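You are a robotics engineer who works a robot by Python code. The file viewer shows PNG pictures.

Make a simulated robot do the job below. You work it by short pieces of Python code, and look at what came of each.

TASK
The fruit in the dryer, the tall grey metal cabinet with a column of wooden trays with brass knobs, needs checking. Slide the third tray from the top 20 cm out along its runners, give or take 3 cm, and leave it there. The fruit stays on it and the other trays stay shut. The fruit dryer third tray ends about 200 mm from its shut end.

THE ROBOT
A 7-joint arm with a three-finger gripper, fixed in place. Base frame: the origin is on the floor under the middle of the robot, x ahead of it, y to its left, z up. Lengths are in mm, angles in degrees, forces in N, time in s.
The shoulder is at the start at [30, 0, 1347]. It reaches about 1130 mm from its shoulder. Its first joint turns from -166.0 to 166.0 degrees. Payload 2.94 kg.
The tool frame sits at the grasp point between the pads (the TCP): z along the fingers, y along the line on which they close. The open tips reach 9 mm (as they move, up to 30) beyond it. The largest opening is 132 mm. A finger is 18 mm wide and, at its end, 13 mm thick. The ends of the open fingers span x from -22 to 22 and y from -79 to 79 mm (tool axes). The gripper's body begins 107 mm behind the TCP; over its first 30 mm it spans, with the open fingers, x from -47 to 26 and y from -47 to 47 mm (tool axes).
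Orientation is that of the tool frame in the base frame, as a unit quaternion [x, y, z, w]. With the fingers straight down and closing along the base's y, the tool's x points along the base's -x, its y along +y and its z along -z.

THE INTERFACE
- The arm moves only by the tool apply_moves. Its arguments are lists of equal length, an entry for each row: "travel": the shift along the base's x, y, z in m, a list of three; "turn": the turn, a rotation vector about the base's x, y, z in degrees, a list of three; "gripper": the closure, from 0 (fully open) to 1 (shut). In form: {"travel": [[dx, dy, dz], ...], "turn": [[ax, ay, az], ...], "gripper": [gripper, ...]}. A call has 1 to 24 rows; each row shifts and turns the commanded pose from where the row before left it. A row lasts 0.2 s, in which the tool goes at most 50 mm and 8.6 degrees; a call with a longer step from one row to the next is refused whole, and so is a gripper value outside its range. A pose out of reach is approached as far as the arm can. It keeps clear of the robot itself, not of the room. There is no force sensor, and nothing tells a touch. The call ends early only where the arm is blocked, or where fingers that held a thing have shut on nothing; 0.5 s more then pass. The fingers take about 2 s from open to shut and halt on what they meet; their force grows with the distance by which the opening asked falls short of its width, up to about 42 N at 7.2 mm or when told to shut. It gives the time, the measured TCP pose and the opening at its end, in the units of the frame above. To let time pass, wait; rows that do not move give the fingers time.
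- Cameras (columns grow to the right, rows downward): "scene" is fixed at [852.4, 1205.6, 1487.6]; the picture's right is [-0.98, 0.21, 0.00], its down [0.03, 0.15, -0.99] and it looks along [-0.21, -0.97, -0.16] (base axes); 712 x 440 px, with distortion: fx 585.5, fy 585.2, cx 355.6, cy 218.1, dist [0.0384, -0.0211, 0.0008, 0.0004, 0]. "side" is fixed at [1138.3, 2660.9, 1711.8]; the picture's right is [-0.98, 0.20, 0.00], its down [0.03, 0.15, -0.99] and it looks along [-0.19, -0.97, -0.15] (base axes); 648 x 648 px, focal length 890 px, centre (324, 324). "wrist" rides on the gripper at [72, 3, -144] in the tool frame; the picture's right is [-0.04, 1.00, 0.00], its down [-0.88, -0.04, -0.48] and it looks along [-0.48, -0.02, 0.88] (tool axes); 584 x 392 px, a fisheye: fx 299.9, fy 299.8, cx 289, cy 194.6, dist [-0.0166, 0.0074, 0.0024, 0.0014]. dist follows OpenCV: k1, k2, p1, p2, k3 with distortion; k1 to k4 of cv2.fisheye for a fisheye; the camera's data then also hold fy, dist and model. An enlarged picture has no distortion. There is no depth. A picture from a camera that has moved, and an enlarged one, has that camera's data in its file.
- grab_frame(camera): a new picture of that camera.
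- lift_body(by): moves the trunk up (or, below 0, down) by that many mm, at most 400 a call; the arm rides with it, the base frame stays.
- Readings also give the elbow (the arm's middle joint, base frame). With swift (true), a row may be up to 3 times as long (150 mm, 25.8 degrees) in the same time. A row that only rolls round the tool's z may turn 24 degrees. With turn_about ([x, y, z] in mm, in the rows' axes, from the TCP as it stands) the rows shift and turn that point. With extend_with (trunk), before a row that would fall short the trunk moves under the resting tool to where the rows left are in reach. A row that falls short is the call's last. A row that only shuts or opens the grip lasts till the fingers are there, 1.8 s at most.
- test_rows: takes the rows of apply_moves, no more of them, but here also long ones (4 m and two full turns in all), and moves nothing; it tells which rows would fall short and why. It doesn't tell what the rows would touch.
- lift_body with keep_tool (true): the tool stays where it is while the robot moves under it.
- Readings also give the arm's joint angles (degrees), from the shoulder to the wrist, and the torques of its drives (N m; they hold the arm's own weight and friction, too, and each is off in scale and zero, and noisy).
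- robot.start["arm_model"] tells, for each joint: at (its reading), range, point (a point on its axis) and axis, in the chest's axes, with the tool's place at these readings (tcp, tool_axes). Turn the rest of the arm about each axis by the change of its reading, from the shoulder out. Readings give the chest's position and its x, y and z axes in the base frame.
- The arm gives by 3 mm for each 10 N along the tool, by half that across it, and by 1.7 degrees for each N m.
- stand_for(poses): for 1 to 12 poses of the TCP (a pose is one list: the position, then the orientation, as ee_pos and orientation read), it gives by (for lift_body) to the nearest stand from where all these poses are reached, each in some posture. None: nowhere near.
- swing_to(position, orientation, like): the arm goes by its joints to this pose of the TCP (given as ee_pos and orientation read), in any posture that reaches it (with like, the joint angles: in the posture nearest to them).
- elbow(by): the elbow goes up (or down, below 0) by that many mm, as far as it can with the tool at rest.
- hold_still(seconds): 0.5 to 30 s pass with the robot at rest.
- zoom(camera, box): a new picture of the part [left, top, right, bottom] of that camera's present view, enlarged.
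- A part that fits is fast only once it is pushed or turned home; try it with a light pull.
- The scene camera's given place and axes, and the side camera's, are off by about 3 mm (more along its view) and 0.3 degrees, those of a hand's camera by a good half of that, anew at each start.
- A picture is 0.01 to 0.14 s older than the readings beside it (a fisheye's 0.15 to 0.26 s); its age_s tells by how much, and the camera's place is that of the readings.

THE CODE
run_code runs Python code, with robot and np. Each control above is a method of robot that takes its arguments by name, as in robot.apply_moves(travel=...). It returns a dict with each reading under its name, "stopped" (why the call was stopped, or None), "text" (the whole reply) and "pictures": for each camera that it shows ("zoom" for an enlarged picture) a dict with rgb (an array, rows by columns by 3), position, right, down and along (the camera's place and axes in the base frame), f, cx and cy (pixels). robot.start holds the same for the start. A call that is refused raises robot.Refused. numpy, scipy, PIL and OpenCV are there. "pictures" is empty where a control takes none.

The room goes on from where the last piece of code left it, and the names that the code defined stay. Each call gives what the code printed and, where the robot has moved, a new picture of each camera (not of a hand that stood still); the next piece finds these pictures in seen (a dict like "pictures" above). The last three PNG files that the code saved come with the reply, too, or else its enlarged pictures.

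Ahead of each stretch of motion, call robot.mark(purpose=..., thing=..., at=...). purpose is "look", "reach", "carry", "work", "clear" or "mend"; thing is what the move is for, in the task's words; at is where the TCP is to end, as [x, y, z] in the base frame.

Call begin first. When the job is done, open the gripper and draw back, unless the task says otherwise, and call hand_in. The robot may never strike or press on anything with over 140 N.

Request:
begin()

```text
The code runs in /workdir/runs/start0.
time: 0.0
ee_pos: [643.7, 174.2, 1417.8]
orientation: [0.0, 1.0, 0.0, -0.002]
grip_width: 132.2
joint angles: [-15.8, 23.2, 0.7, 78.6, 0.0, 77.2, 15.7]
joint torques: [-0.35, -28.91, -20.8, -11.53, 0.12, 0.18, 0.05]
elbow: [241.8, 60.4, 1738.4]
trunk travel left (down, up): [-410.0, 130.0]
chest position: [7.5, 3.3, 1345.3]
chest axes: [[1.0, 0.0002, -0.005], [-0.0002, 1.0, -0.0022], [0.005, 0.0022, 1.0]]
at 0 s; pictures: scene, wrist, side
```

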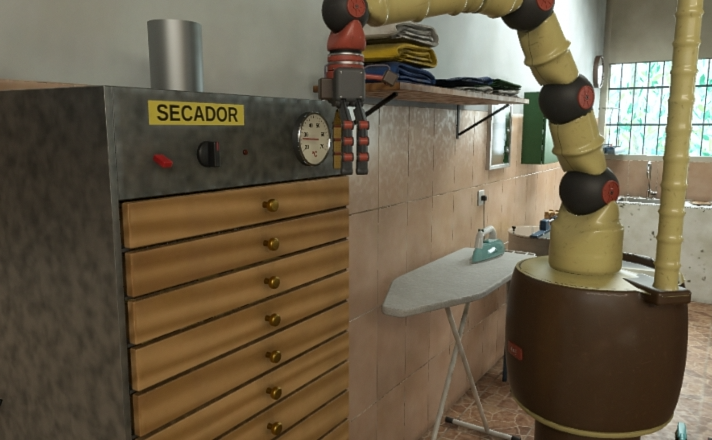

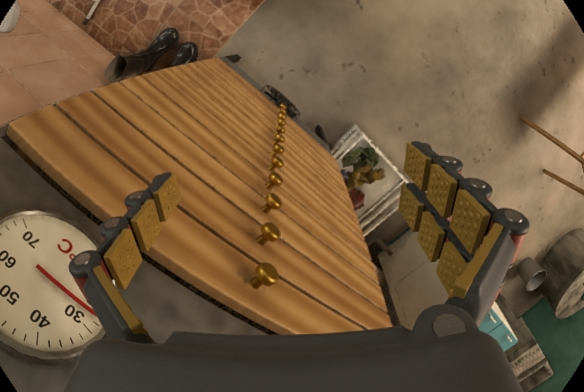

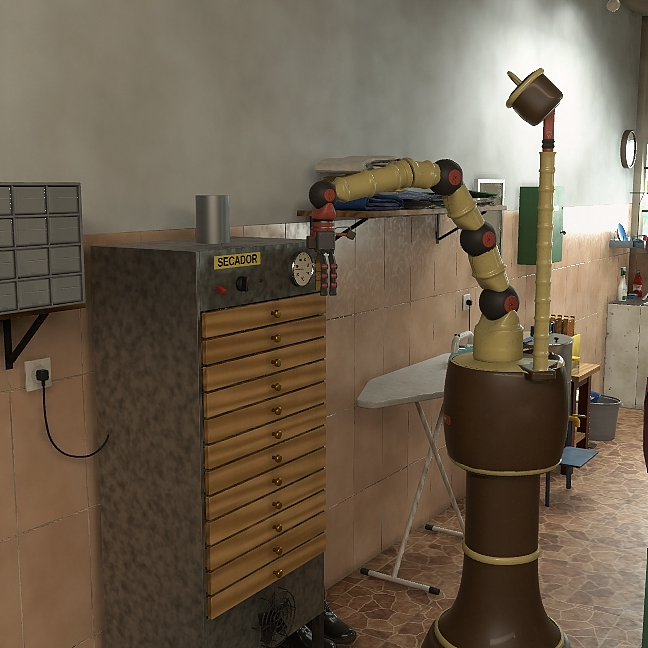

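```python
import json
s=robot.start
print({k:v for k,v in s.items() if k not in('pictures','text')})
for k,p in s['pictures'].items():
    print(k,{a:(b if a!='rgb' else b.shape) for a,b in p.items()})
z1=robot.zoom(camera='scene',box=[220,180,330,300])
z2=robot.zoom(camera='side',box=[230,290,330,400])
z3=robot.zoom(camera='wrist',box=[215,160,335,300])
for z in (z1,z2,z3):
    p=z['pictures']['zoom'];print({a:(b if a!='rgb' else b.shape) for a,b in p.items()})
```

```text
{'stopped': None, 'time': 0.0, 'ee_pos': [643.7, 174.2, 1417.8], 'orientation': [0.0, 1.0, 0.0, -0.002], 'grip_width': 132.2, 'joint angles': [-15.8, 23.2, 0.7, 78.6, 0.0, 77.2, 15.7], 'joint torques': [-0.35, -28.91, -20.8, -11.53, 0.12, 0.18, 0.05], 'elbow': [241.8, 60.4, 1738.4], 'trunk travel left (down, up)': [-410.0, 130.0], 'chest position': [7.5, 3.3, 1345.3], 'chest axes': [[1.0, 0.0002, -0.005], [-0.0002, 1.0, -0.0022], [0.005, 0.0022, 1.0]], 'arm_model': {'at': [-15.75, 23.23, 0.69, 78.6, 0.0, 77.25, 15.74], 'range': [[-164.0, 164.0], [-84.0, 118.0], [-26.0, 95.0], [2.0, 147.0], [-164.0, 164.0], [-115.0, 115.0], [-172.0, 172.0]], 'point': [[24.2, -2.6, -176.8], [23.3, -3.0, 1.2], [107.2, 20.5, 207.1], [230.0, 55.0, 395.4], [362.8, 92.5, 408.1], [626.8, 167.0, 348.7], [627.4, 167.2, 278.7]], 'axis': [[0.005, 0.0022, -1.0], [-0.2715, 0.9624, 0.0008], [-0.2715, 0.9624, 0.0008], [-0.2715, 0.9624, 0.0008], [0.9406, 0.2655, -0.2115], [-0.2715, 0.9625, 0.0008], [0.0089, 0.0033, -1.0]], 'slides': [False, False, False, False, False, False, False], 'tcp': [629.2, 167.9, 80.7], 'tool_axes': [[-1.0, -0.0002, -0.0089], [-0.0003, 1.0, 0.0033], [0.0089, 0.0033, -1.0]]}}
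scene {'position': array([ 852.4, 1205.6, 1487.6]), 'right': array([-0.9777,  0.2099,  0.    ]), 'down': array([ 0.0329,  0.153 , -0.9877]), 'along': array([-0.2073, -0.9657, -0.1565]), 'f': 585.5, 'cx': 355.6, 'cy': 218.1, 'fy': 585.2, 'dist': array([ 0.0384, -0.0211,  0.0008,  0.0004,  0.    ]), 'model': 'radial', 'age_s': 0.103, 'rgb': (440, 712, 3)}
wrist {'position': array([ 570.5,  176.7, 1561.8]), 'right': array([ 0.0421,  0.9991, -0.0022]), 'down': array([ 0.8793, -0.0359,  0.4749]), 'along': array([ 0.4744, -0.022 , -0.88  ]), 'f': 299.9, 'cx': 289.0, 'cy': 194.6, 'fy': 299.8, 'dist': array([-0.0166,  0.0074,  0.0024,  0.0014]), 'model': 'fisheye', 'age_s': 0.188, 'rgb': (392, 584, 3)}
side {'position': array([1138.3, 2660.9, 1711.8]), 'right': array([-0.9807,  0.1956,  0.    ]), 'down': array([ 0.0296,  0.1483, -0.9885]), 'along': array([-0.1933, -0.9694, -0.1512]), 'f': 890.2, 'cx': 324.0, 'cy': 324.0, 'age_s': 0.094, 'rgb': (648, 648, 3)}
{'position': array([ 852.4, 1205.6, 1487.6]), 'right': array([-0.9777,  0.2099,  0.    ]), 'down': array([ 0.0329,  0.153 , -0.9877]), 'along': array([-0.2073, -0.9657, -0.1565]), 'f': 2160.1, 'cx': 652.9, 'cy': 140.6, 'age_s': 0.103, 'rgb': (443, 712, 3)}
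{'position': array([1138.3, 2660.9, 1711.8]), 'right': array([-0.9807,  0.1956,  0.    ]), 'down': array([ 0.0296,  0.1483, -0.9885]), 'along': array([-0.1933, -0.9694, -0.1512]), 'f': 5244.0, 'cx': 583.2, 'cy': 200.3, 'age_s': 0.094, 'rgb': (648, 648, 3)}
{'position': array([ 570.5,  176.7, 1561.8]), 'right': array([ 0.0421,  0.9991, -0.0022]), 'down': array([ 0.8793, -0.0359,  0.4749]), 'along': array([ 0.4744, -0.022 , -0.88  ]), 'f': 1180.8, 'cx': 352.2, 'cy': 139.6, 'age_s': 0.188, 'rgb': (584, 584, 3)}
at 0 s; pictures: 002_zoom.png, 003_zoom.png, 004_zoom.png
```

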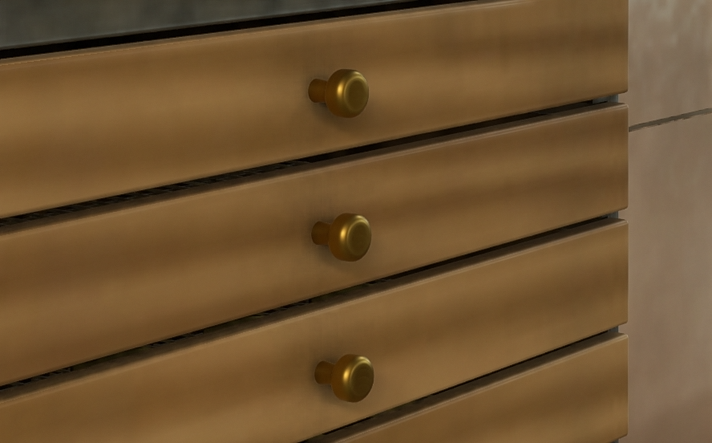

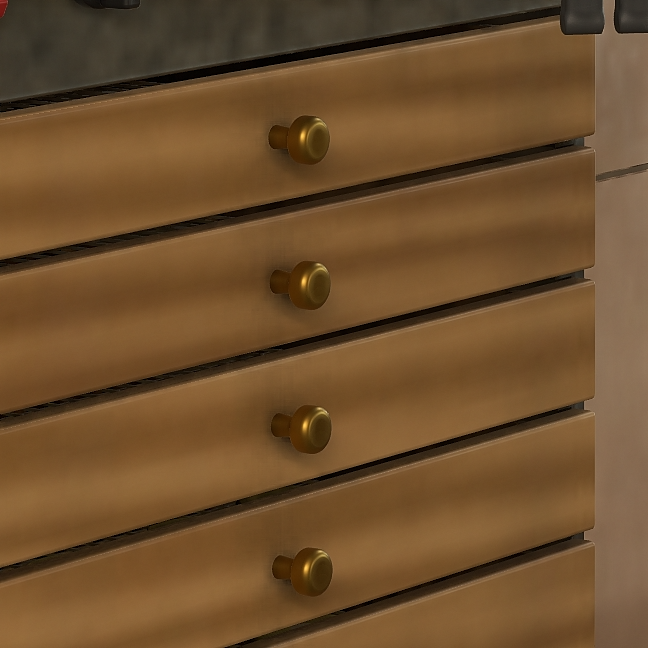

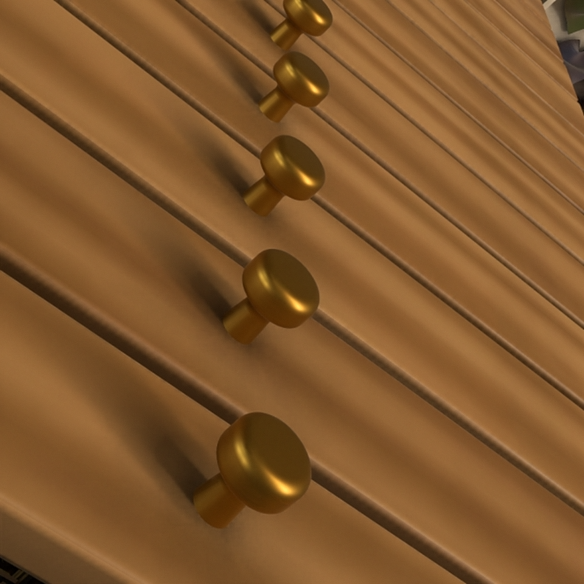

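```python
import cv2
from PIL import Image
Z1,Z2,Z3=[z['pictures']['zoom'] for z in (z1,z2,z3)]
def ray(p,u,v):
    fx=p['f'];fy=p.get('fy',fx)
    K=np.array([[fx,0,p['cx']],[0,fy,p['cy']],[0,0,1.]])
    pt=np.array([[[u,v]]],float)
    if p.get('model')=='fisheye': x,y=cv2.fisheye.undistortPoints(pt,K,np.array(p['dist']))[0,0]
    elif 'dist' in p: x,y=cv2.undistortPoints(pt,K,np.array(p['dist']))[0,0]
    else: x,y=(u-p['cx'])/fx,(v-p['cy'])/fy
    d=x*np.array(p['right'])+y*np.array(p['down'])+np.array(p['along'])
    return np.array(p['position'],float),d/np.linalg.norm(d)
def tri(rs):
    A=np.zeros((3,3));b=np.zeros(3)
    for o,d in rs:
        M=np.eye(3)-np.outer(d,d);A+=M;b+=M@o
    X=np.linalg.solve(A,b)
    return X,[round(float(np.linalg.norm(np.cross(X-o,d))),1) for o,d in rs]
def proj(p,X):
    X=np.array(X,float)-p['position'];c=np.array([X@p['right'],X@p['down'],X@p['along']])
    fx=p['f'];fy=p.get('fy',fx)
    K=np.array([[fx,0,p['cx']],[0,fy,p['cy']],[0,0,1.]])
    if p.get('model')=='fisheye': return cv2.fisheye.projectPoints(c.reshape(1,1,3),np.zeros(3),np.zeros(3),K,np.array(p['dist']))[0][0,0]
    return cv2.projectPoints(c.reshape(1,1,3),np.zeros(3),np.zeros(3),K,np.array(p.get('dist',np.zeros(5)),float))[0][0,0]
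for a,b,c in zip([(348,93),(351,237),(353,378)],[(309,140),(310,285),(311,429)],[(264,463),(281,289),(292,168)]):
    print(tri([ray(Z1,*a),ray(Z2,*b),ray(Z3,*c)]), tri([ray(Z1,*a),ray(Z3,*c)]))
print('stem base')
for a,b,c in zip([(315,91),(318,233),(321,372)],[(275,137),(276,282),(278,425)],[(212,507),(239,328),(258,201)]):
    print(tri([ray(Z1,*a),ray(Z2,*b),ray(Z3,*c)]))
y1=robot.zoom(camera='scene',box=[100,170,370,340])['pictures']['zoom']
y2=robot.zoom(camera='side',box=[185,280,345,440])['pictures']['zoom']
Image.fromarray(s['pictures']['wrist']['rgb']).resize((1752,1176),Image.LANCZOS).save('w.png')
Image.fromarray(y1['rgb']).save('y1.png');Image.fromarray(y2['rgb']).save('y2.png')
```

```text
(array([ 775.21902565,  146.13376429, 1348.51225136]), [4.8, 5.2, 1.6]) (array([ 777.7455623 ,  145.69781452, 1344.26935512]), [0.5, 0.5])
(array([ 775.25614926,  146.42628802, 1276.68571594]), [5.0, 5.2, 1.6]) (array([ 777.57283406,  145.83726923, 1272.01358348]), [0.8, 0.8])
(array([ 775.44126184,  146.41785243, 1204.72764924]), [5.3, 5.2, 1.8]) (array([ 777.67665345,  145.62721134, 1199.64700074]), [1.3, 1.3])
stem base
(array([ 790.11624778,  131.96392796, 1348.11103937]), [5.0, 5.6, 1.9])
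(array([ 790.15187745,  132.55962496, 1276.27198212]), [5.1, 5.3, 2.2])
(array([ 789.77126715,  133.18951497, 1204.61770911]), [5.4, 5.3, 2.9])
at 0 s; pictures: w.png, y1.png, y2.png
```

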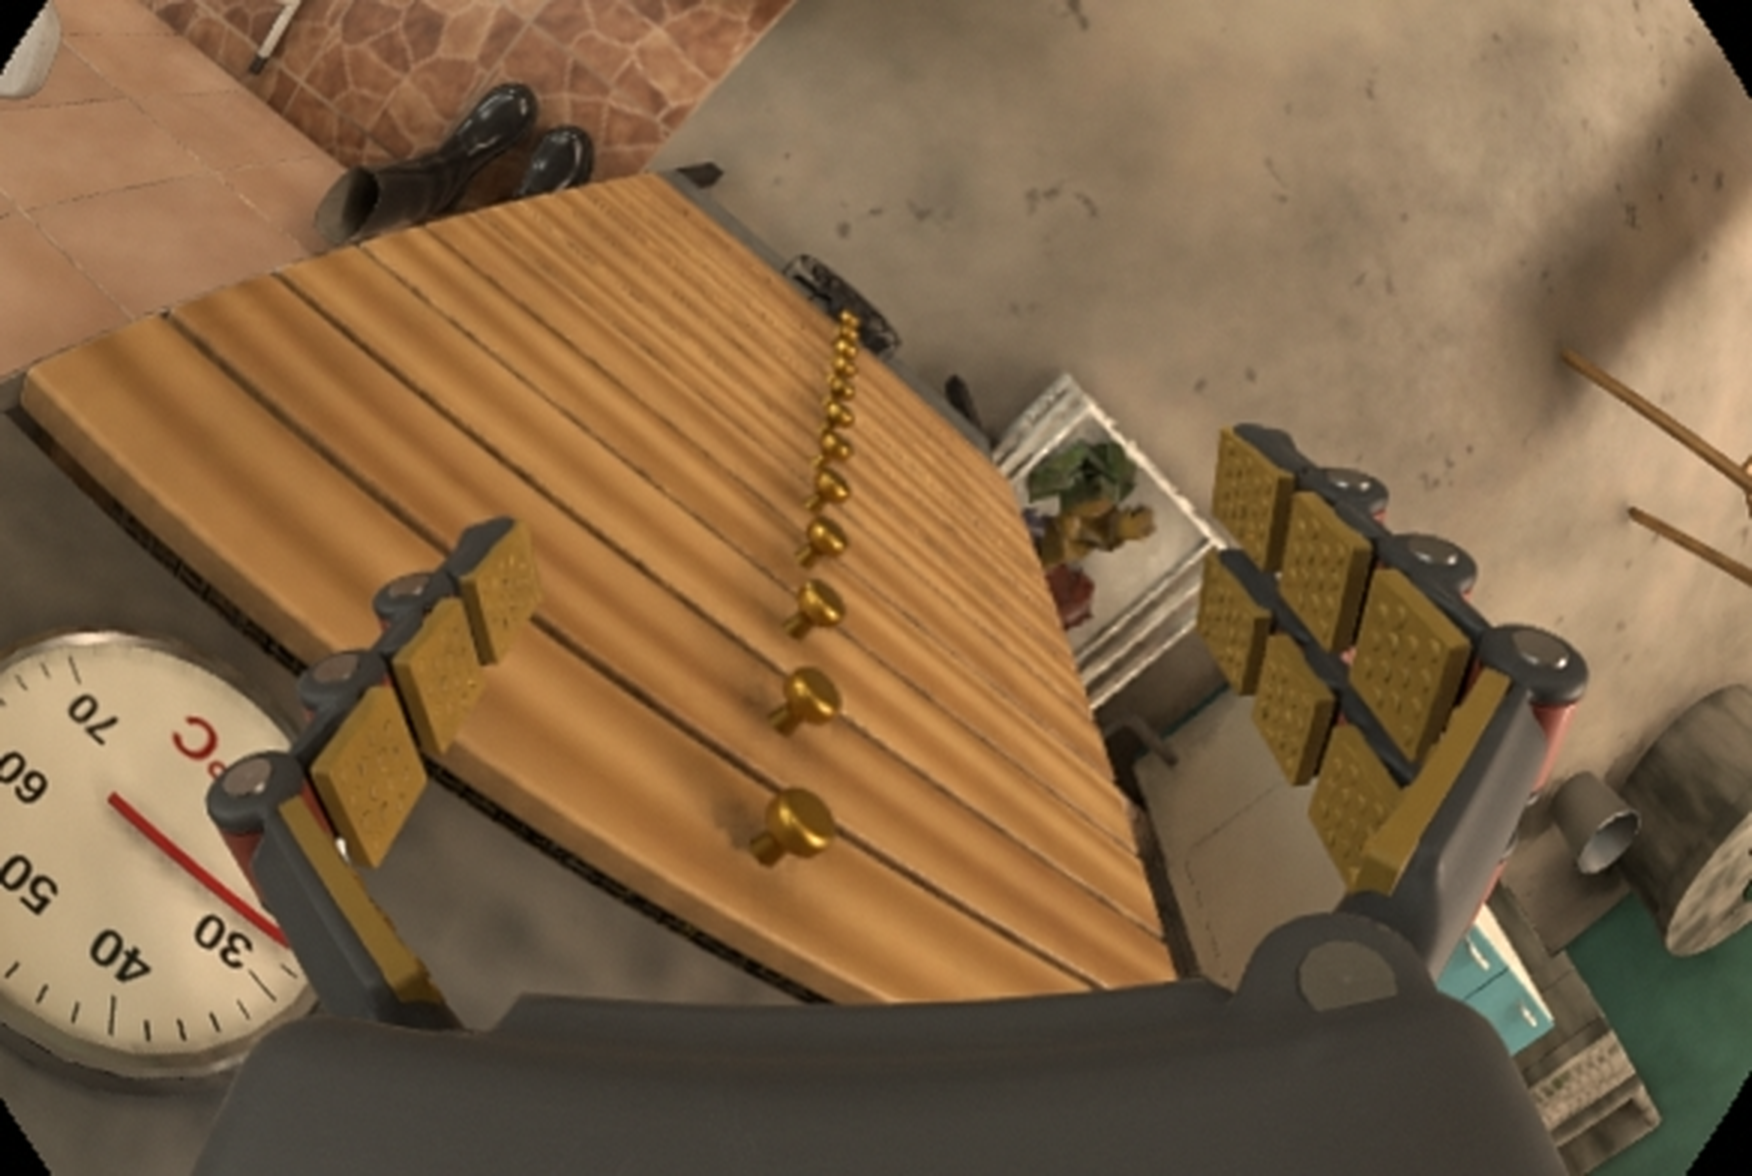

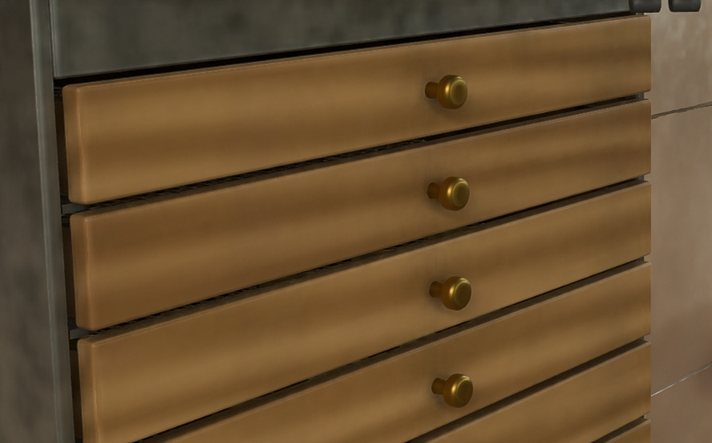

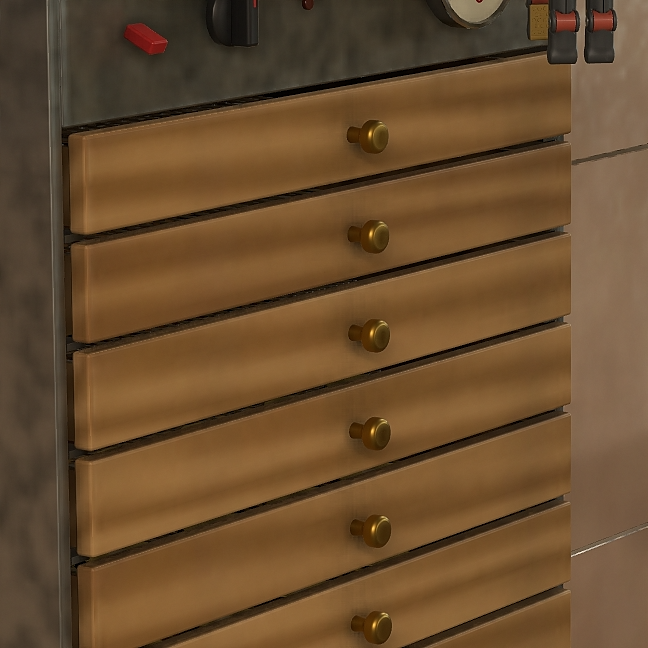

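```python
W=s['pictures']['wrist']
def wr(u,v): return ray(W,(u+.5)/3-.5,(v+.5)/3-.5)
def atz(r,z): o,d=r; return o+d*(z-o[2])/d[2]
def ang(P):
    P=np.array(P);c=P.mean(0);d=np.linalg.svd(P-c)[2][0];d*=np.sign(d[0]);return np.degrees(np.arctan2(d[1],d[0])),P.round(0).tolist()
print(ang([atz(wr(*q),1308) for q in [(166,314),(450,557),(540,620),(760,780),(1100,987)]]))
print(ang([atz(wr(*q),1236) for q in [(278,273),(1160,942)]]))
print('far corner top1',tri([wr(30,372),ray(y1,650,15),ray(y2,570,52)]))
print('far corner 1/2',tri([wr(166,314),ray(y1,650,98),ray(y2,570,143)]))
print('far corner 2/3',tri([wr(278,273),ray(y1,650,181),ray(y2,570,234)]))
print('near corner 2/3',tri([wr(1166,945),ray(y1,89,341),ray(y2,86,353)]))
print('near corner 3/4',tri([wr(1140,859),ray(y2,88,461)]))
# knob size
X=np.array([777,146,1344.]);print(48/Z1['f']*((X-Z1['position'])@Z1['along']),49/Z2['f']*((X-Z2['position'])@Z2['along']))
# gripper check
for c,b in (('scene',[310,90,390,185]),('side',[300,230,355,300])):
    g=robot.zoom(camera=c,box=b)['pictures']['zoom']
    im=g['rgb'].copy()
    for dx in (-22,0,22):
        for dy in (-72,72):
            u,v=proj(g,np.array(s['ee_pos'])+[dx,dy,-9]);cv2.circle(im,(int(u),int(v)),3,(0,255,0),-1)
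    Image.fromarray(im).save(c+'_g.png')
```

```text
(np.float64(45.178303550812046), [[588.0, -73.0, 1308.0], [691.0, 28.0, 1308.0], [716.0, 57.0, 1308.0], [788.0, 127.0, 1308.0], [932.0, 273.0, 1308.0]])
(np.float64(44.78569885447415), [[588.0, -71.0, 1236.0], [994.0, 332.0, 1236.0]])
far corner top1 (array([ 590.22888095,  -70.57329782, 1380.20028657]), [2.4, 5.5, 5.2])
far corner 1/2 (array([ 590.00876474,  -73.26299645, 1308.59399933]), [1.7, 5.6, 5.1])
far corner 2/3 (array([ 590.33899984,  -71.12228103, 1236.5518987 ]), [1.9, 6.1, 5.3])
near corner 2/3 (array([ 993.72491139,  335.22733803, 1239.46121456]), [0.7, 3.8, 3.9])
near corner 3/4 (array([ 991.16305081,  333.21435528, 1169.49430096]), [1.3, 1.3])
23.58467567242257 23.952391454996185
at 0 s; pictures: scene_g.png, side_g.png
```

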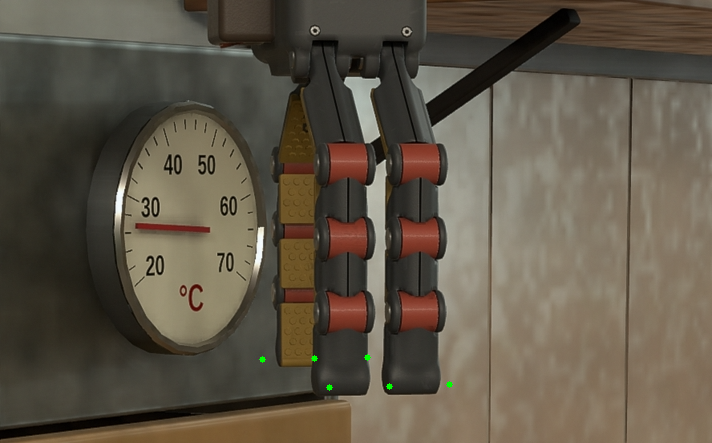

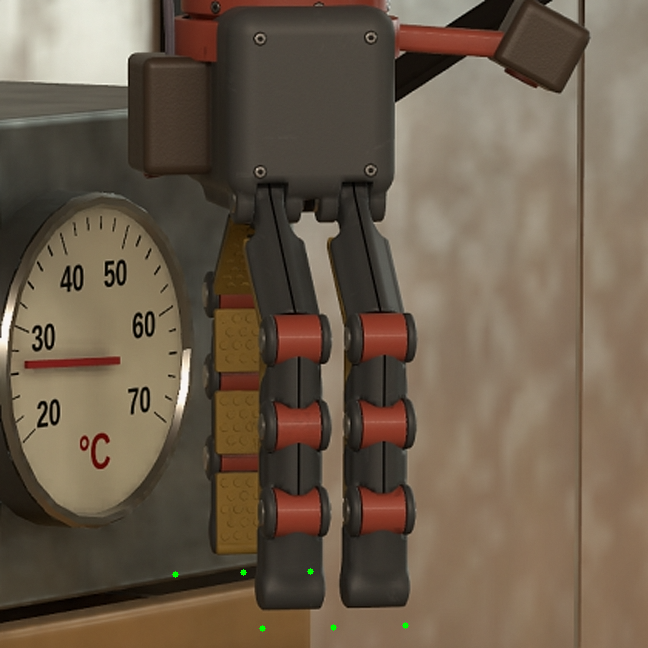

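```python
from scipy.spatial.transform import Rotation as R
n=np.array([-1,1,0])/2**.5; t=np.array([1,1,0])/2**.5
knob=np.array([774.5,146.3,1203.])
Rg=R.from_matrix(np.c_[[0,0,-1],t,-n])
R0=R.from_quat(s['orientation']);p0=np.array(s['ee_pos'])
pre=knob+n*85
rv=(Rg*R0.inv()).as_rotvec(degrees=True);print(rv,np.linalg.norm(rv),pre,Rg.as_quat())
def prof(N,ramp=3):
    w=np.minimum(np.minimum(np.arange(1,N+1),np.arange(N,0,-1))/(ramp+0.0),1);return w/w.sum()
r=robot.test_rows(travel=[((pre-p0)/1000).tolist(),(-n*.07).tolist(),(n*.2).tolist(),(n*.08).tolist()],turn=[rv.tolist(),[0,0,0],[0,0,0],[0,0,0]],gripper=[.55,.55,1,.55])
print(r['text'])
print(robot.stand_for(poses=[list(knob+n*d)+list(Rg.as_quat()) for d in (85,14,214,300)])['text'])
# own IK for a look at the posture
am=s['arm_model'];C=np.array(s['chest axes']).T;cp=np.array(s['chest position'])
def fk(q):
    Rr=np.eye(3);tt=np.zeros(3);pts=[]
    for i in range(7):
        a=np.array(am['axis'][i]);p=np.array(am['point'][i]);pts.append(Rr@p+tt)
        Ri=R.from_rotvec(a/np.linalg.norm(a)*np.radians(q[i]-am['at'][i])).as_matrix()
        tt=tt+Rr@(p-Ri@p);Rr=Rr@Ri
    return cp+C@(Rr@np.array(am['tcp'])+tt),C@Rr@np.array(am['tool_axes']).T,[cp+C@p for p in pts]
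from scipy.optimize import least_squares
rg=np.array(am['range'])
def ik(p,Rt,q0):
    f=lambda q:np.r_[fk(q)[0]-p,300*(R.from_matrix(fk(q)[1])*Rt.inv()).as_rotvec(),0.02*(q-q0)]
    o=least_squares(f,q0,bounds=(rg[:,0],rg[:,1]));return o.x,np.abs(o.fun[:6]).max()
q=np.array(am['at'])
for a in np.linspace(0,1,11):
    q,e=ik(p0+(pre-p0)*a,R.from_rotvec(rv*a,degrees=True)*R0,q);print(q.round(0),round(e,2))
for d in (14,80,150,214,300):
    q,e=ik(knob+n*d,Rg,q);print(d,q.round(0),round(e,2),fk(q)[2][3].round(),fk(q)[2][5].round())
```

```text
[-35.26499746 -85.13723514 -35.12421903] 98.61886034368455 [ 714.3959236  206.4040764 1203.       ] [ 0.27059805  0.65328148 -0.27059805  0.65328148]
every row is in reach
by: 0.0
[-16.  25.   1.  77.   0.  78.  16.] 0.0
[-18.  21.   3.  83.  -7.  66.  24.] 0.0
[-21.  18.   6.  89. -16.  56.  36.] 0.0
[-25.  16.   9.  93. -29.  49.  52.] 0.0
[-28.  15.  14.  95. -45.  45.  72.] 0.01
[-31.  15.  19.  94. -62.  46.  93.] 0.01
[-34.  17.  24.  93. -75.  51. 111.] 0.0
[-36.  21.  28.  90. -84.  59. 124.] 0.0
[-37.  27.  31.  86. -90.  68. 135.] 0.0
[-38.  34.  32.  80. -93.  77. 142.] 0.0
[-39.  42.  32.  73. -95.  87. 148.] 0.0
14 [ -32.   44.   31.   71. -101.   83.  147.] 0.0 [ 353.  205. 1524.] [ 575.  346. 1203.]
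80 [-38.  43.  32.  73. -96.  86. 148.] 0.0 [ 328.  234. 1530.] [ 528.  392. 1203.]
150 [-45.  42.  33.  74. -90.  90. 148.] 0.0 [ 299.  264. 1532.] [ 479.  442. 1203.]
214 [-50.  42.  32.  73. -85.  93. 148.] 0.0 [ 271.  291. 1531.] [ 434.  487. 1203.]
300 [-58.  44.  31.  71. -79.  97. 147.] 0.0 [ 233.  325. 1524.] [ 373.  548. 1203.]
at 0 s; pictures: scene, wrist, side
```

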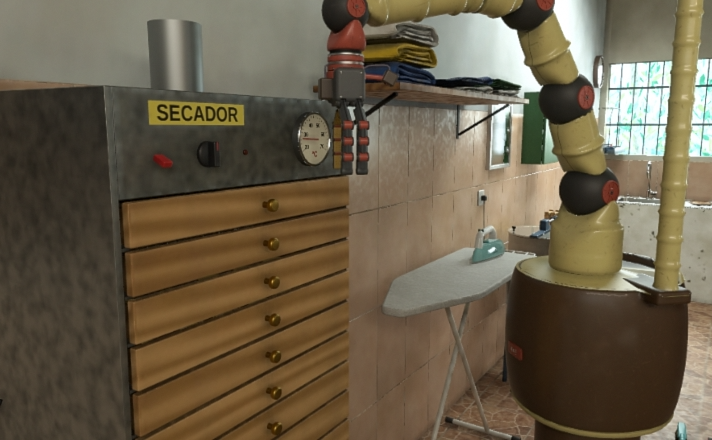

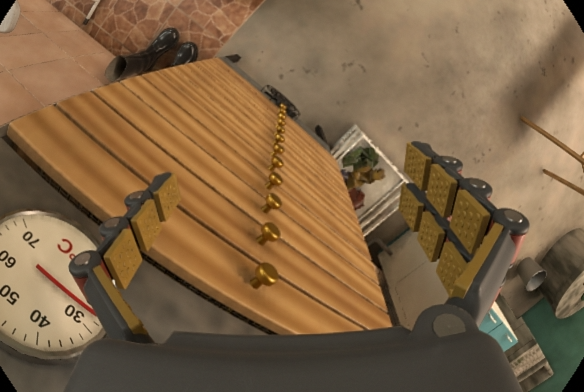

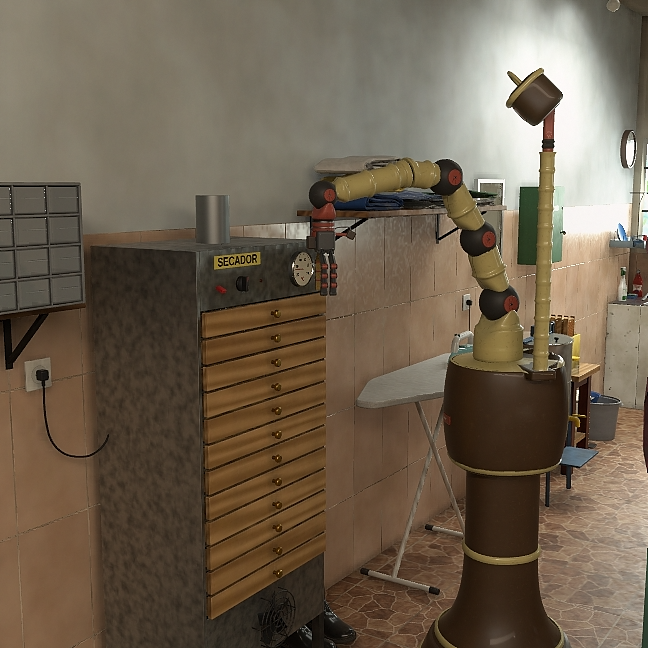

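```python
pre=knob+n*75
robot.mark(purpose='reach',thing='brass knob of the third tray from the top',at=(knob+n*14).round(1).tolist())
w=prof(16,3);cs=np.cumsum(w)
r=robot.apply_moves(travel=[((pre-p0)/1000*k).tolist() for k in w],turn=[(rv*k).tolist() for k in w],gripper=[float(min(.55,.55*c*1.3)) for c in cs])
print(r['text'])
```

```text
time: 4.5
ee_pos: [721.8, 199.0, 1206.2]
orientation: [0.268, 0.654, -0.272, 0.653]
grip_width: 59.4
joint angles: [-37.7, 41.2, 32.0, 74.9, -96.2, 86.3, 148.4]
joint torques: [-0.52, -34.47, -22.02, -7.26, -1.4, 2.32, 0.09]
elbow: [326.8, 228.3, 1538.4]
joints allow a turn about the tool's z of: [20.0, -320.0]
trunk travel left (down, up): [-410.0, 130.0]
chest position: [7.0, 4.7, 1346.2]
chest axes: [[1.0, 0.0, -0.0051], [0.0, 1.0, -0.0039], [0.0051, 0.0039, 1.0]]
at 4 s; pictures: scene, wrist, side
```

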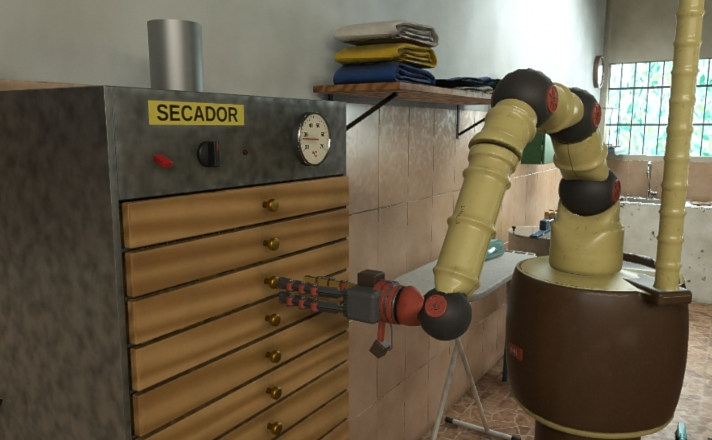

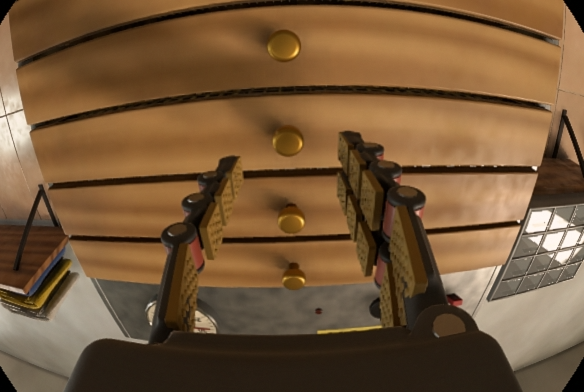

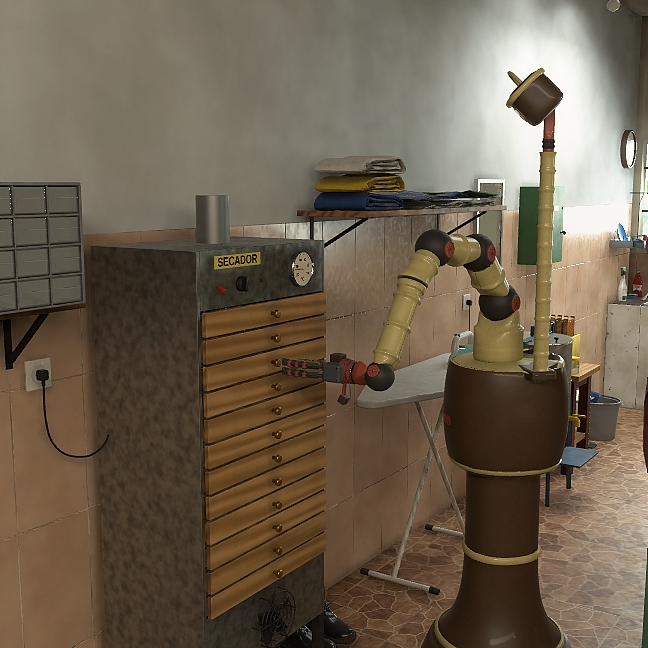

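```python
r1=r;W1=seen['wrist']
a1=robot.zoom(camera='wrist',box=[205,85,375,255])['pictures']['zoom']
a2=robot.zoom(camera='scene',box=[250,255,370,330])['pictures']['zoom']
a3=robot.zoom(camera='side',box=[245,315,353,423])['pictures']['zoom']
for a in (a1,a2,a3): print({k:v for k,v in a.items() if k!='rgb'},proj(a,knob),proj(a,r1['ee_pos']))
```

```text
{'position': array([ 622. ,  302.1, 1132.5]), 'right': array([0.7065, 0.7067, 0.0386]), 'down': array([-0.3608,  0.3127,  0.8787]), 'along': array([ 0.6089, -0.6346,  0.4758]), 'f': 952.0, 'cx': 288.2, 'cy': 380.1, 'age_s': 0.183} [289.71582592 203.4854667 ] [291.10891949 359.5145907 ]
{'position': array([ 852.4, 1205.6, 1487.6]), 'right': array([-0.9777,  0.2099,  0.    ]), 'down': array([ 0.0329,  0.153 , -0.9877]), 'along': array([-0.2073, -0.9657, -0.1565]), 'f': 3458.9, 'cx': 624.9, 'cy': -217.9, 'age_s': 0.097} [158.2968249  153.83836392] [347.71441086 178.7655182 ]
{'position': array([1138.3, 2660.9, 1711.8]), 'right': array([-0.9807,  0.1956,  0.    ]), 'down': array([ 0.0296,  0.1483, -0.9885]), 'along': array([-0.1933, -0.9694, -0.1512]), 'f': 5341.1, 'cx': 474.0, 'cy': 54.0, 'age_s': 0.088} [194.89499428 300.43331536] [320.52772388 310.93635112]
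at 4 s; pictures: 014_zoom.png, 015_zoom.png, 016_zoom.png
```

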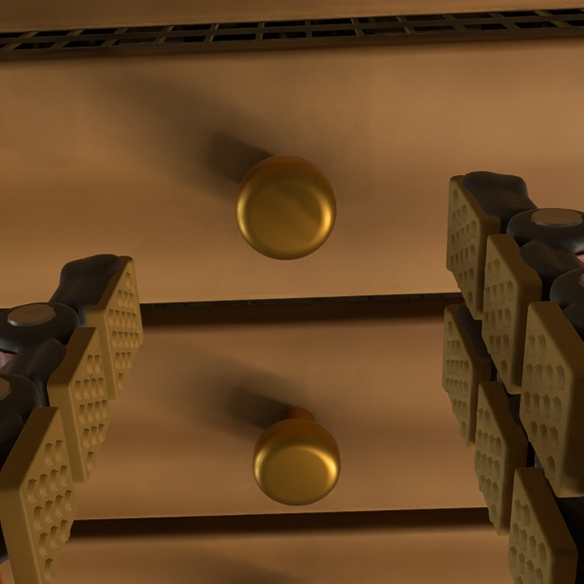

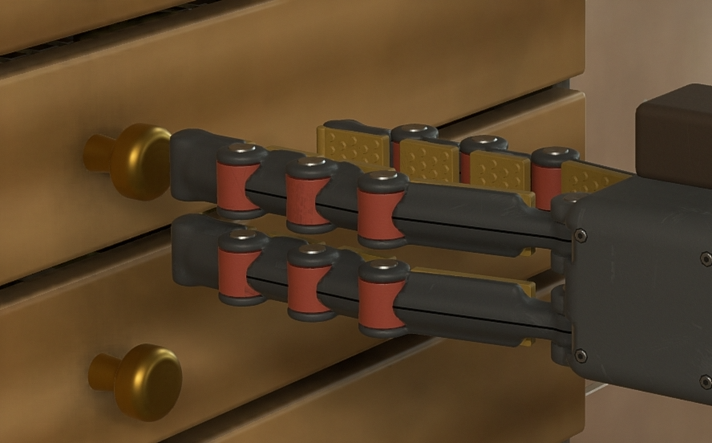

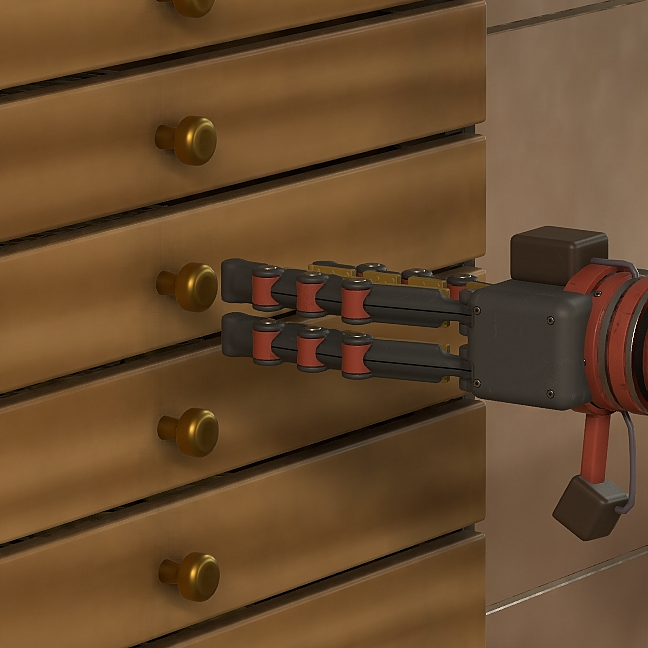

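```python
K3=tri([ray(Z3,292,168),ray(a1,286.5,207)]);print(K3)
print(tri([ray(Z3,281,289),ray(a1,296.5,461)]))
Rt=R.from_quat(r1['orientation']);pt=np.array(r1['ee_pos'])
tool=lambda X:Rt.inv().apply(X-pt).round(1)
print('knob in tool',tool(K3[0]))
def atplane(r,p,nn): o,d=r; return o+d*((p-o)@nn)/(d@nn)
ty=Rt.apply([0,1,0])
print('thumb tip',[tool(atplane(ray(a1,*q),pt-ty*29.7,ty)) for q in [(134,258),(143,322),(107,330),(117,398)]])
print('finger tip',[tool(atplane(ray(a1,*q),pt+ty*29.7,ty)) for q in [(449,178),(447,266),(444,308),(443,372)]])
print('scene thumb tip',tool(atplane(ray(a2,325,128),pt-ty*29.7,ty)),'finger outer tip',tool(atplane(ray(a2,173,170),pt+ty*42,ty)))
print('side thumb tip',tool(atplane(ray(a3,312,266),pt-ty*29.7,ty)),'finger outer tip',tool(atplane(ray(a3,222,280),pt+ty*42,ty)))
for nm,P,qs in (('scene',Z1,[(321,372),(353,378),(362,380)]),('side',Z2,[(278,425),(311,429),(320,431)]),('wrist',Z3,[(258,201),(292,168),(297,163)])):
    print(nm,[tool(atplane(ray(P,*q),K3[0],t)) for q in qs])
```

```text
(array([ 773.79213024,  146.15125223, 1203.73734602]), [0.2, 0.2])
(array([ 773.85758125,  146.14656581, 1275.56026118]), [0.3, 0.3])
knob in tool [ 2.5 -0.7 74.1]
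thumb tip [array([  8.8, -29.7,  27.9]), array([ -5. , -29.7,  28.7]), array([  8.3, -29.7,  -3.1]), array([ -4.4, -29.7,  -3.2])]
finger tip [array([22.4, 29.7, 26. ]), array([ 5.9, 29.7, 24.6]), array([-3.5, 29.7, 26.3]), array([-16.7,  29.7,  24.6])]
scene thumb tip [ -4.5 -29.7  31.5] finger outer tip [-7.8 42.  32.7]
side thumb tip [-14.1 -29.7  26.1] finger outer tip [-19.2  42.   27.2]
scene [array([  7.1,  -0.7, 102. ]), array([ 7.1, -0.7, 80.7]), array([ 7.2, -0.7, 74.8])]
side [array([-3.2, -0.8, 94.3]), array([-3.4, -0.8, 74. ]), array([-3. , -0.7, 68.4])]
wrist [array([ 2. , -0.8, 92.2]), array([ 2. , -0.7, 73.9]), array([ 2.1, -0.7, 71.3])]
at 4 s; pictures: none, as the robot has not moved
```

```python
knob=K3[0]
grasp=knob+n*15
robot.mark(purpose='reach',thing='brass knob of the third tray from the top',at=grasp.round(1).tolist())
w=prof(6,2)
r=robot.apply_moves(travel=[((grasp-pt)/1000*k).tolist() for k in w],turn=[[0,0,0]]*6,gripper=[.55]*6)
print(grasp,r['text'])
b1=robot.zoom(camera='wrist',box=[205,95,375,265])['pictures']['zoom']
b2=robot.zoom(camera='scene',box=[225,245,345,320])['pictures']['zoom']
```

```text
[ 763.18552853  156.75785395 1203.73734602] time: 6.2
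ee_pos: [763.2, 157.0, 1203.4]
orientation: [0.269, 0.653, -0.273, 0.653]
grip_width: 59.4
joint angles: [-32.5, 42.6, 31.6, 72.9, -100.7, 83.4, 147.8]
joint torques: [-0.58, -35.81, -21.8, -7.25, -1.53, 2.2, 0.16]
elbow: [346.9, 202.8, 1531.0]
joints allow a turn about the tool's z of: [30.0, -320.0]
trunk travel left (down, up): [-410.0, 130.0]
chest position: [8.0, 4.4, 1346.5]
chest axes: [[1.0, 0.0, -0.0055], [0.0, 1.0, -0.0036], [0.0055, 0.0036, 1.0]]
at 6 s; pictures: scene, wrist, side, 018_zoom.png, 019_zoom.png
```

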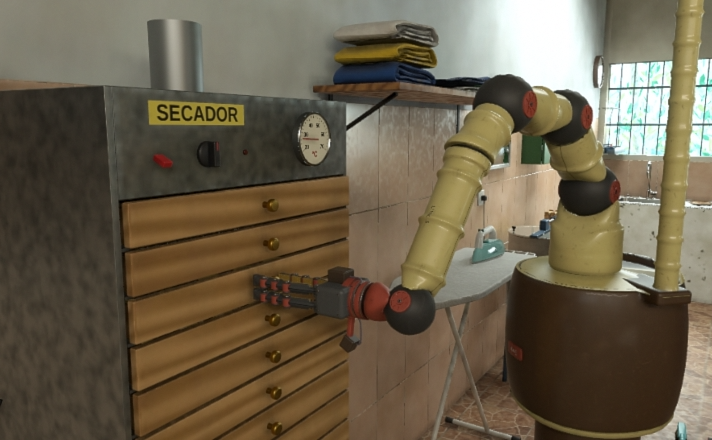

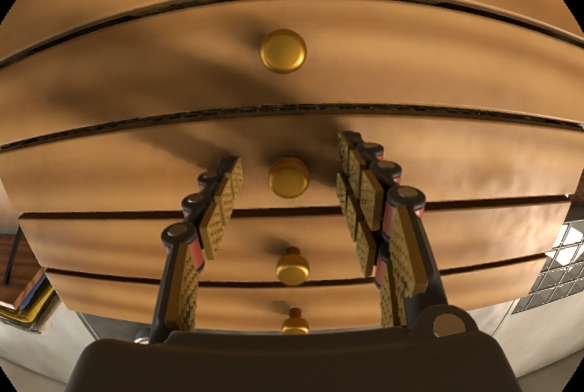

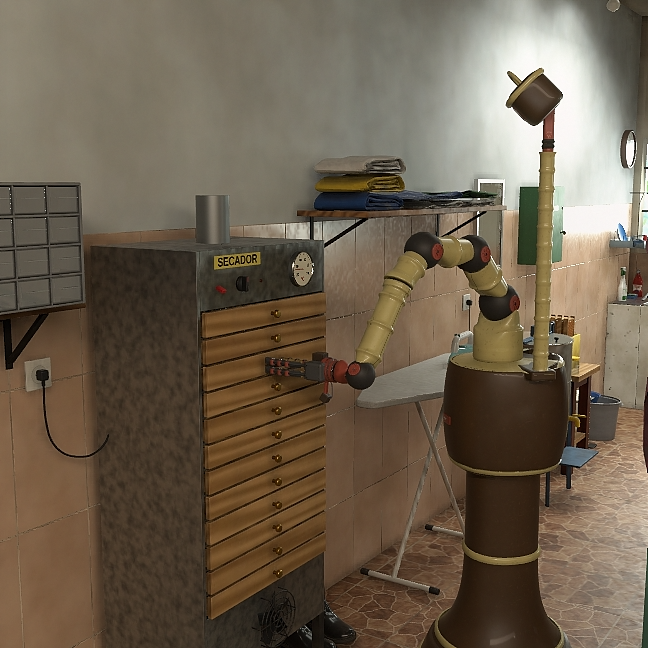

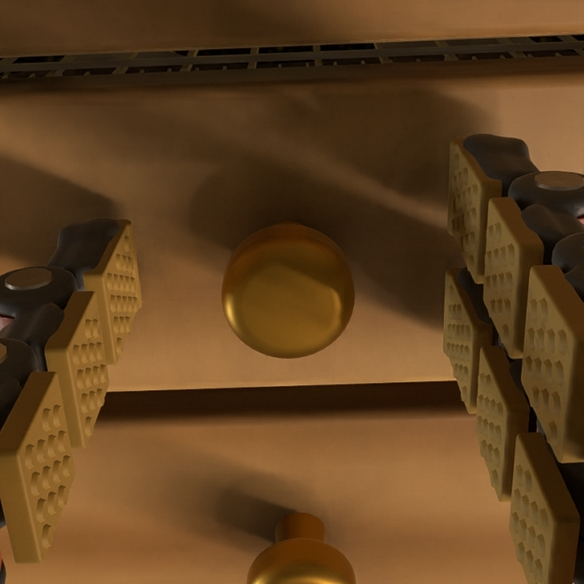

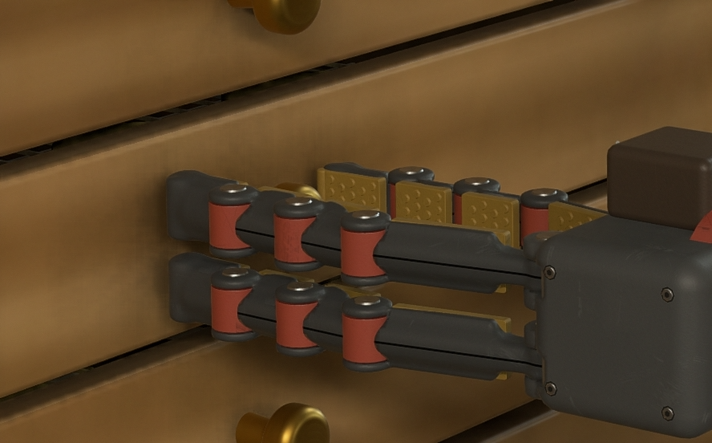

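```python
r=robot.apply_moves(travel=[[0,0,0]],turn=[[0,0,0]],gripper=[1.0])
print(r['text']);rg_=r
b1=robot.zoom(camera='wrist',box=[205,95,375,265])['pictures']['zoom']
b2=robot.zoom(camera='scene',box=[225,245,345,320])['pictures']['zoom']
```

```text
time: 7.6
ee_pos: [763.3, 156.5, 1202.7]
orientation: [0.27, 0.652, -0.273, 0.654]
grip_width: 22.8
joint angles: [-32.4, 42.8, 31.6, 72.7, -100.7, 83.6, 148.0]
joint torques: [-0.88, -35.71, -23.32, -8.6, -2.03, 2.07, 0.15]
elbow: [349.2, 203.7, 1532.8]
joints allow a turn about the tool's z of: [30.0, -320.0]
trunk travel left (down, up): [-410.0, 130.0]
chest position: [7.5, 4.1, 1346.5]
chest axes: [[1.0, -0.0001, -0.0051], [0.0, 1.0, -0.0033], [0.0051, 0.0033, 1.0]]
at 8 s; pictures: scene, wrist, side, 022_zoom.png, 023_zoom.png
```

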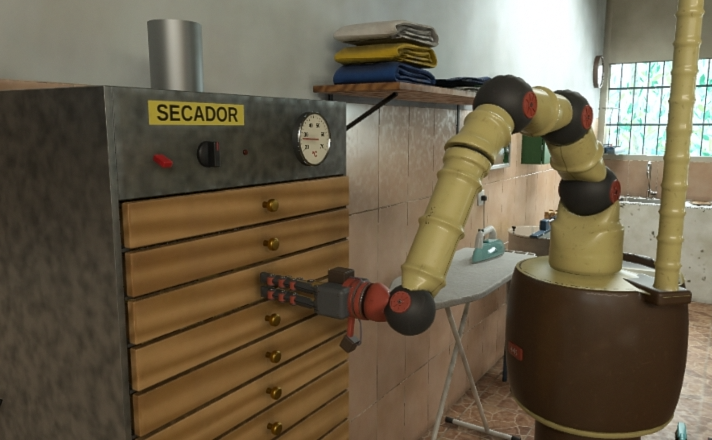

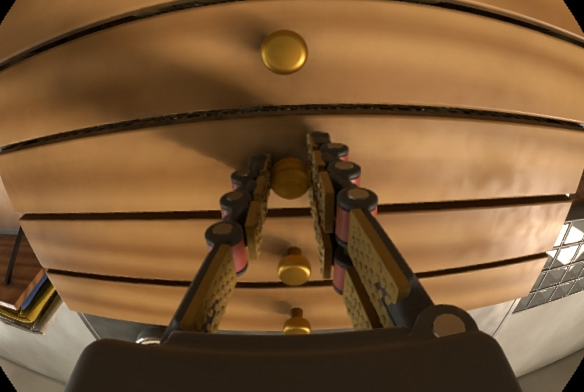

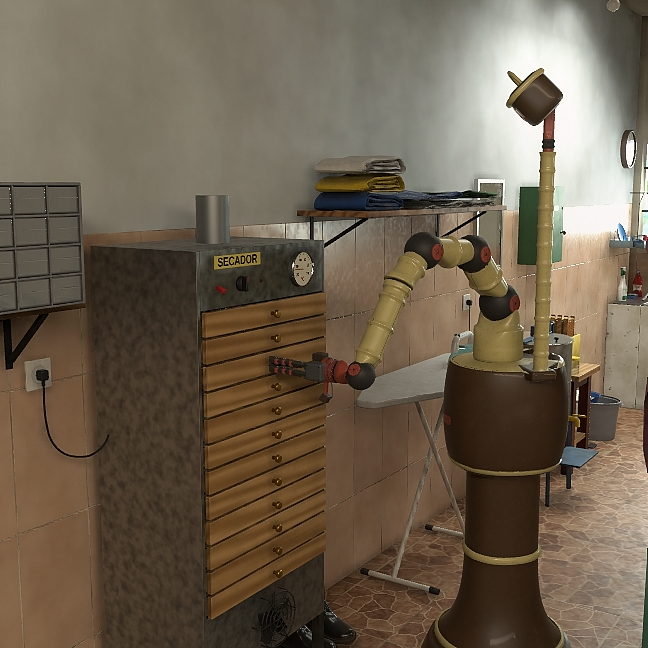

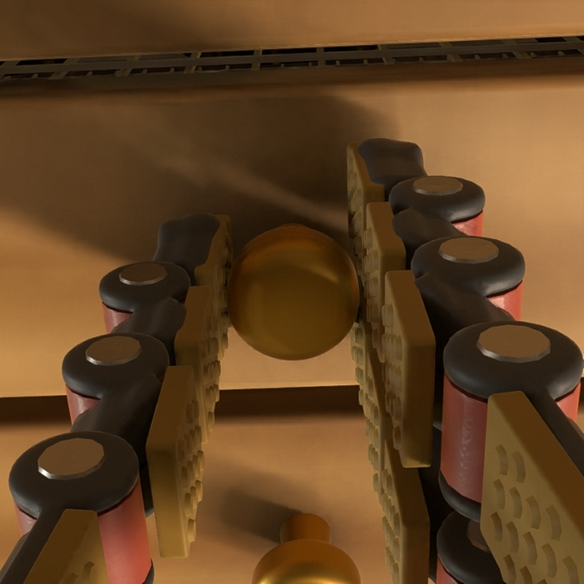

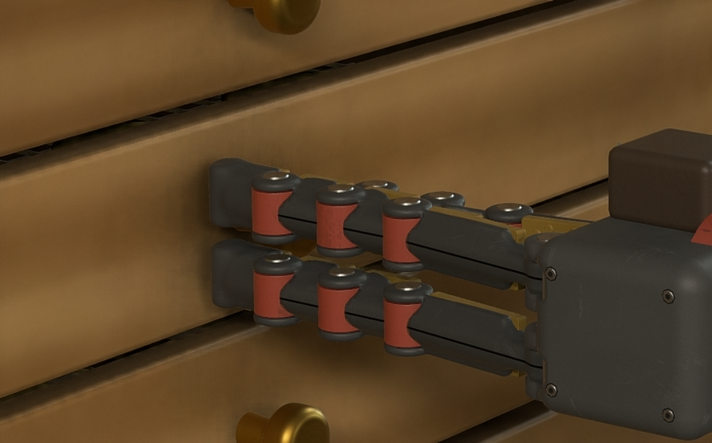

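```python
pg=np.array(rg_['ee_pos'])
robot.mark(purpose='work',thing='third tray from the top of the fruit dryer',at=(pg+n*200).round(1).tolist())
w=prof(18,4)
r=robot.apply_moves(travel=[(n*.2*k).tolist() for k in w],turn=[[0,0,0]]*18,gripper=[1.0]*18)
print(r['text']);rp=r
d=np.array(r['ee_pos'])-pg;print(d@n,d@t,d[2])
b1=robot.zoom(camera='wrist',box=[205,95,375,265])['pictures']['zoom']
b2=robot.zoom(camera='scene',box=[100,170,500,420])['pictures']['zoom']
```

```text
time: 11.6
ee_pos: [621.8, 296.8, 1202.0]
orientation: [0.271, 0.653, -0.272, 0.653]
grip_width: 22.8
joint angles: [-50.5, 40.3, 33.7, 74.5, -85.3, 92.9, 149.0]
joint torques: [-0.27, -37.21, -21.96, -6.2, -1.27, 4.06, 0.21]
elbow: [265.4, 287.5, 1537.2]
joints allow a turn about the tool's z of: [20.0, -320.0]
trunk travel left (down, up): [-410.0, 130.0]
chest position: [8.6, 6.9, 1344.7]
chest axes: [[1.0, 0.0, -0.0057], [0.0, 1.0, -0.0056], [0.0057, 0.0056, 1.0]]
199.26269093836908 -0.8485281374238558 -0.7000000000000455
at 12 s; pictures: scene, wrist, side, 026_zoom.png, 027_zoom.png
```

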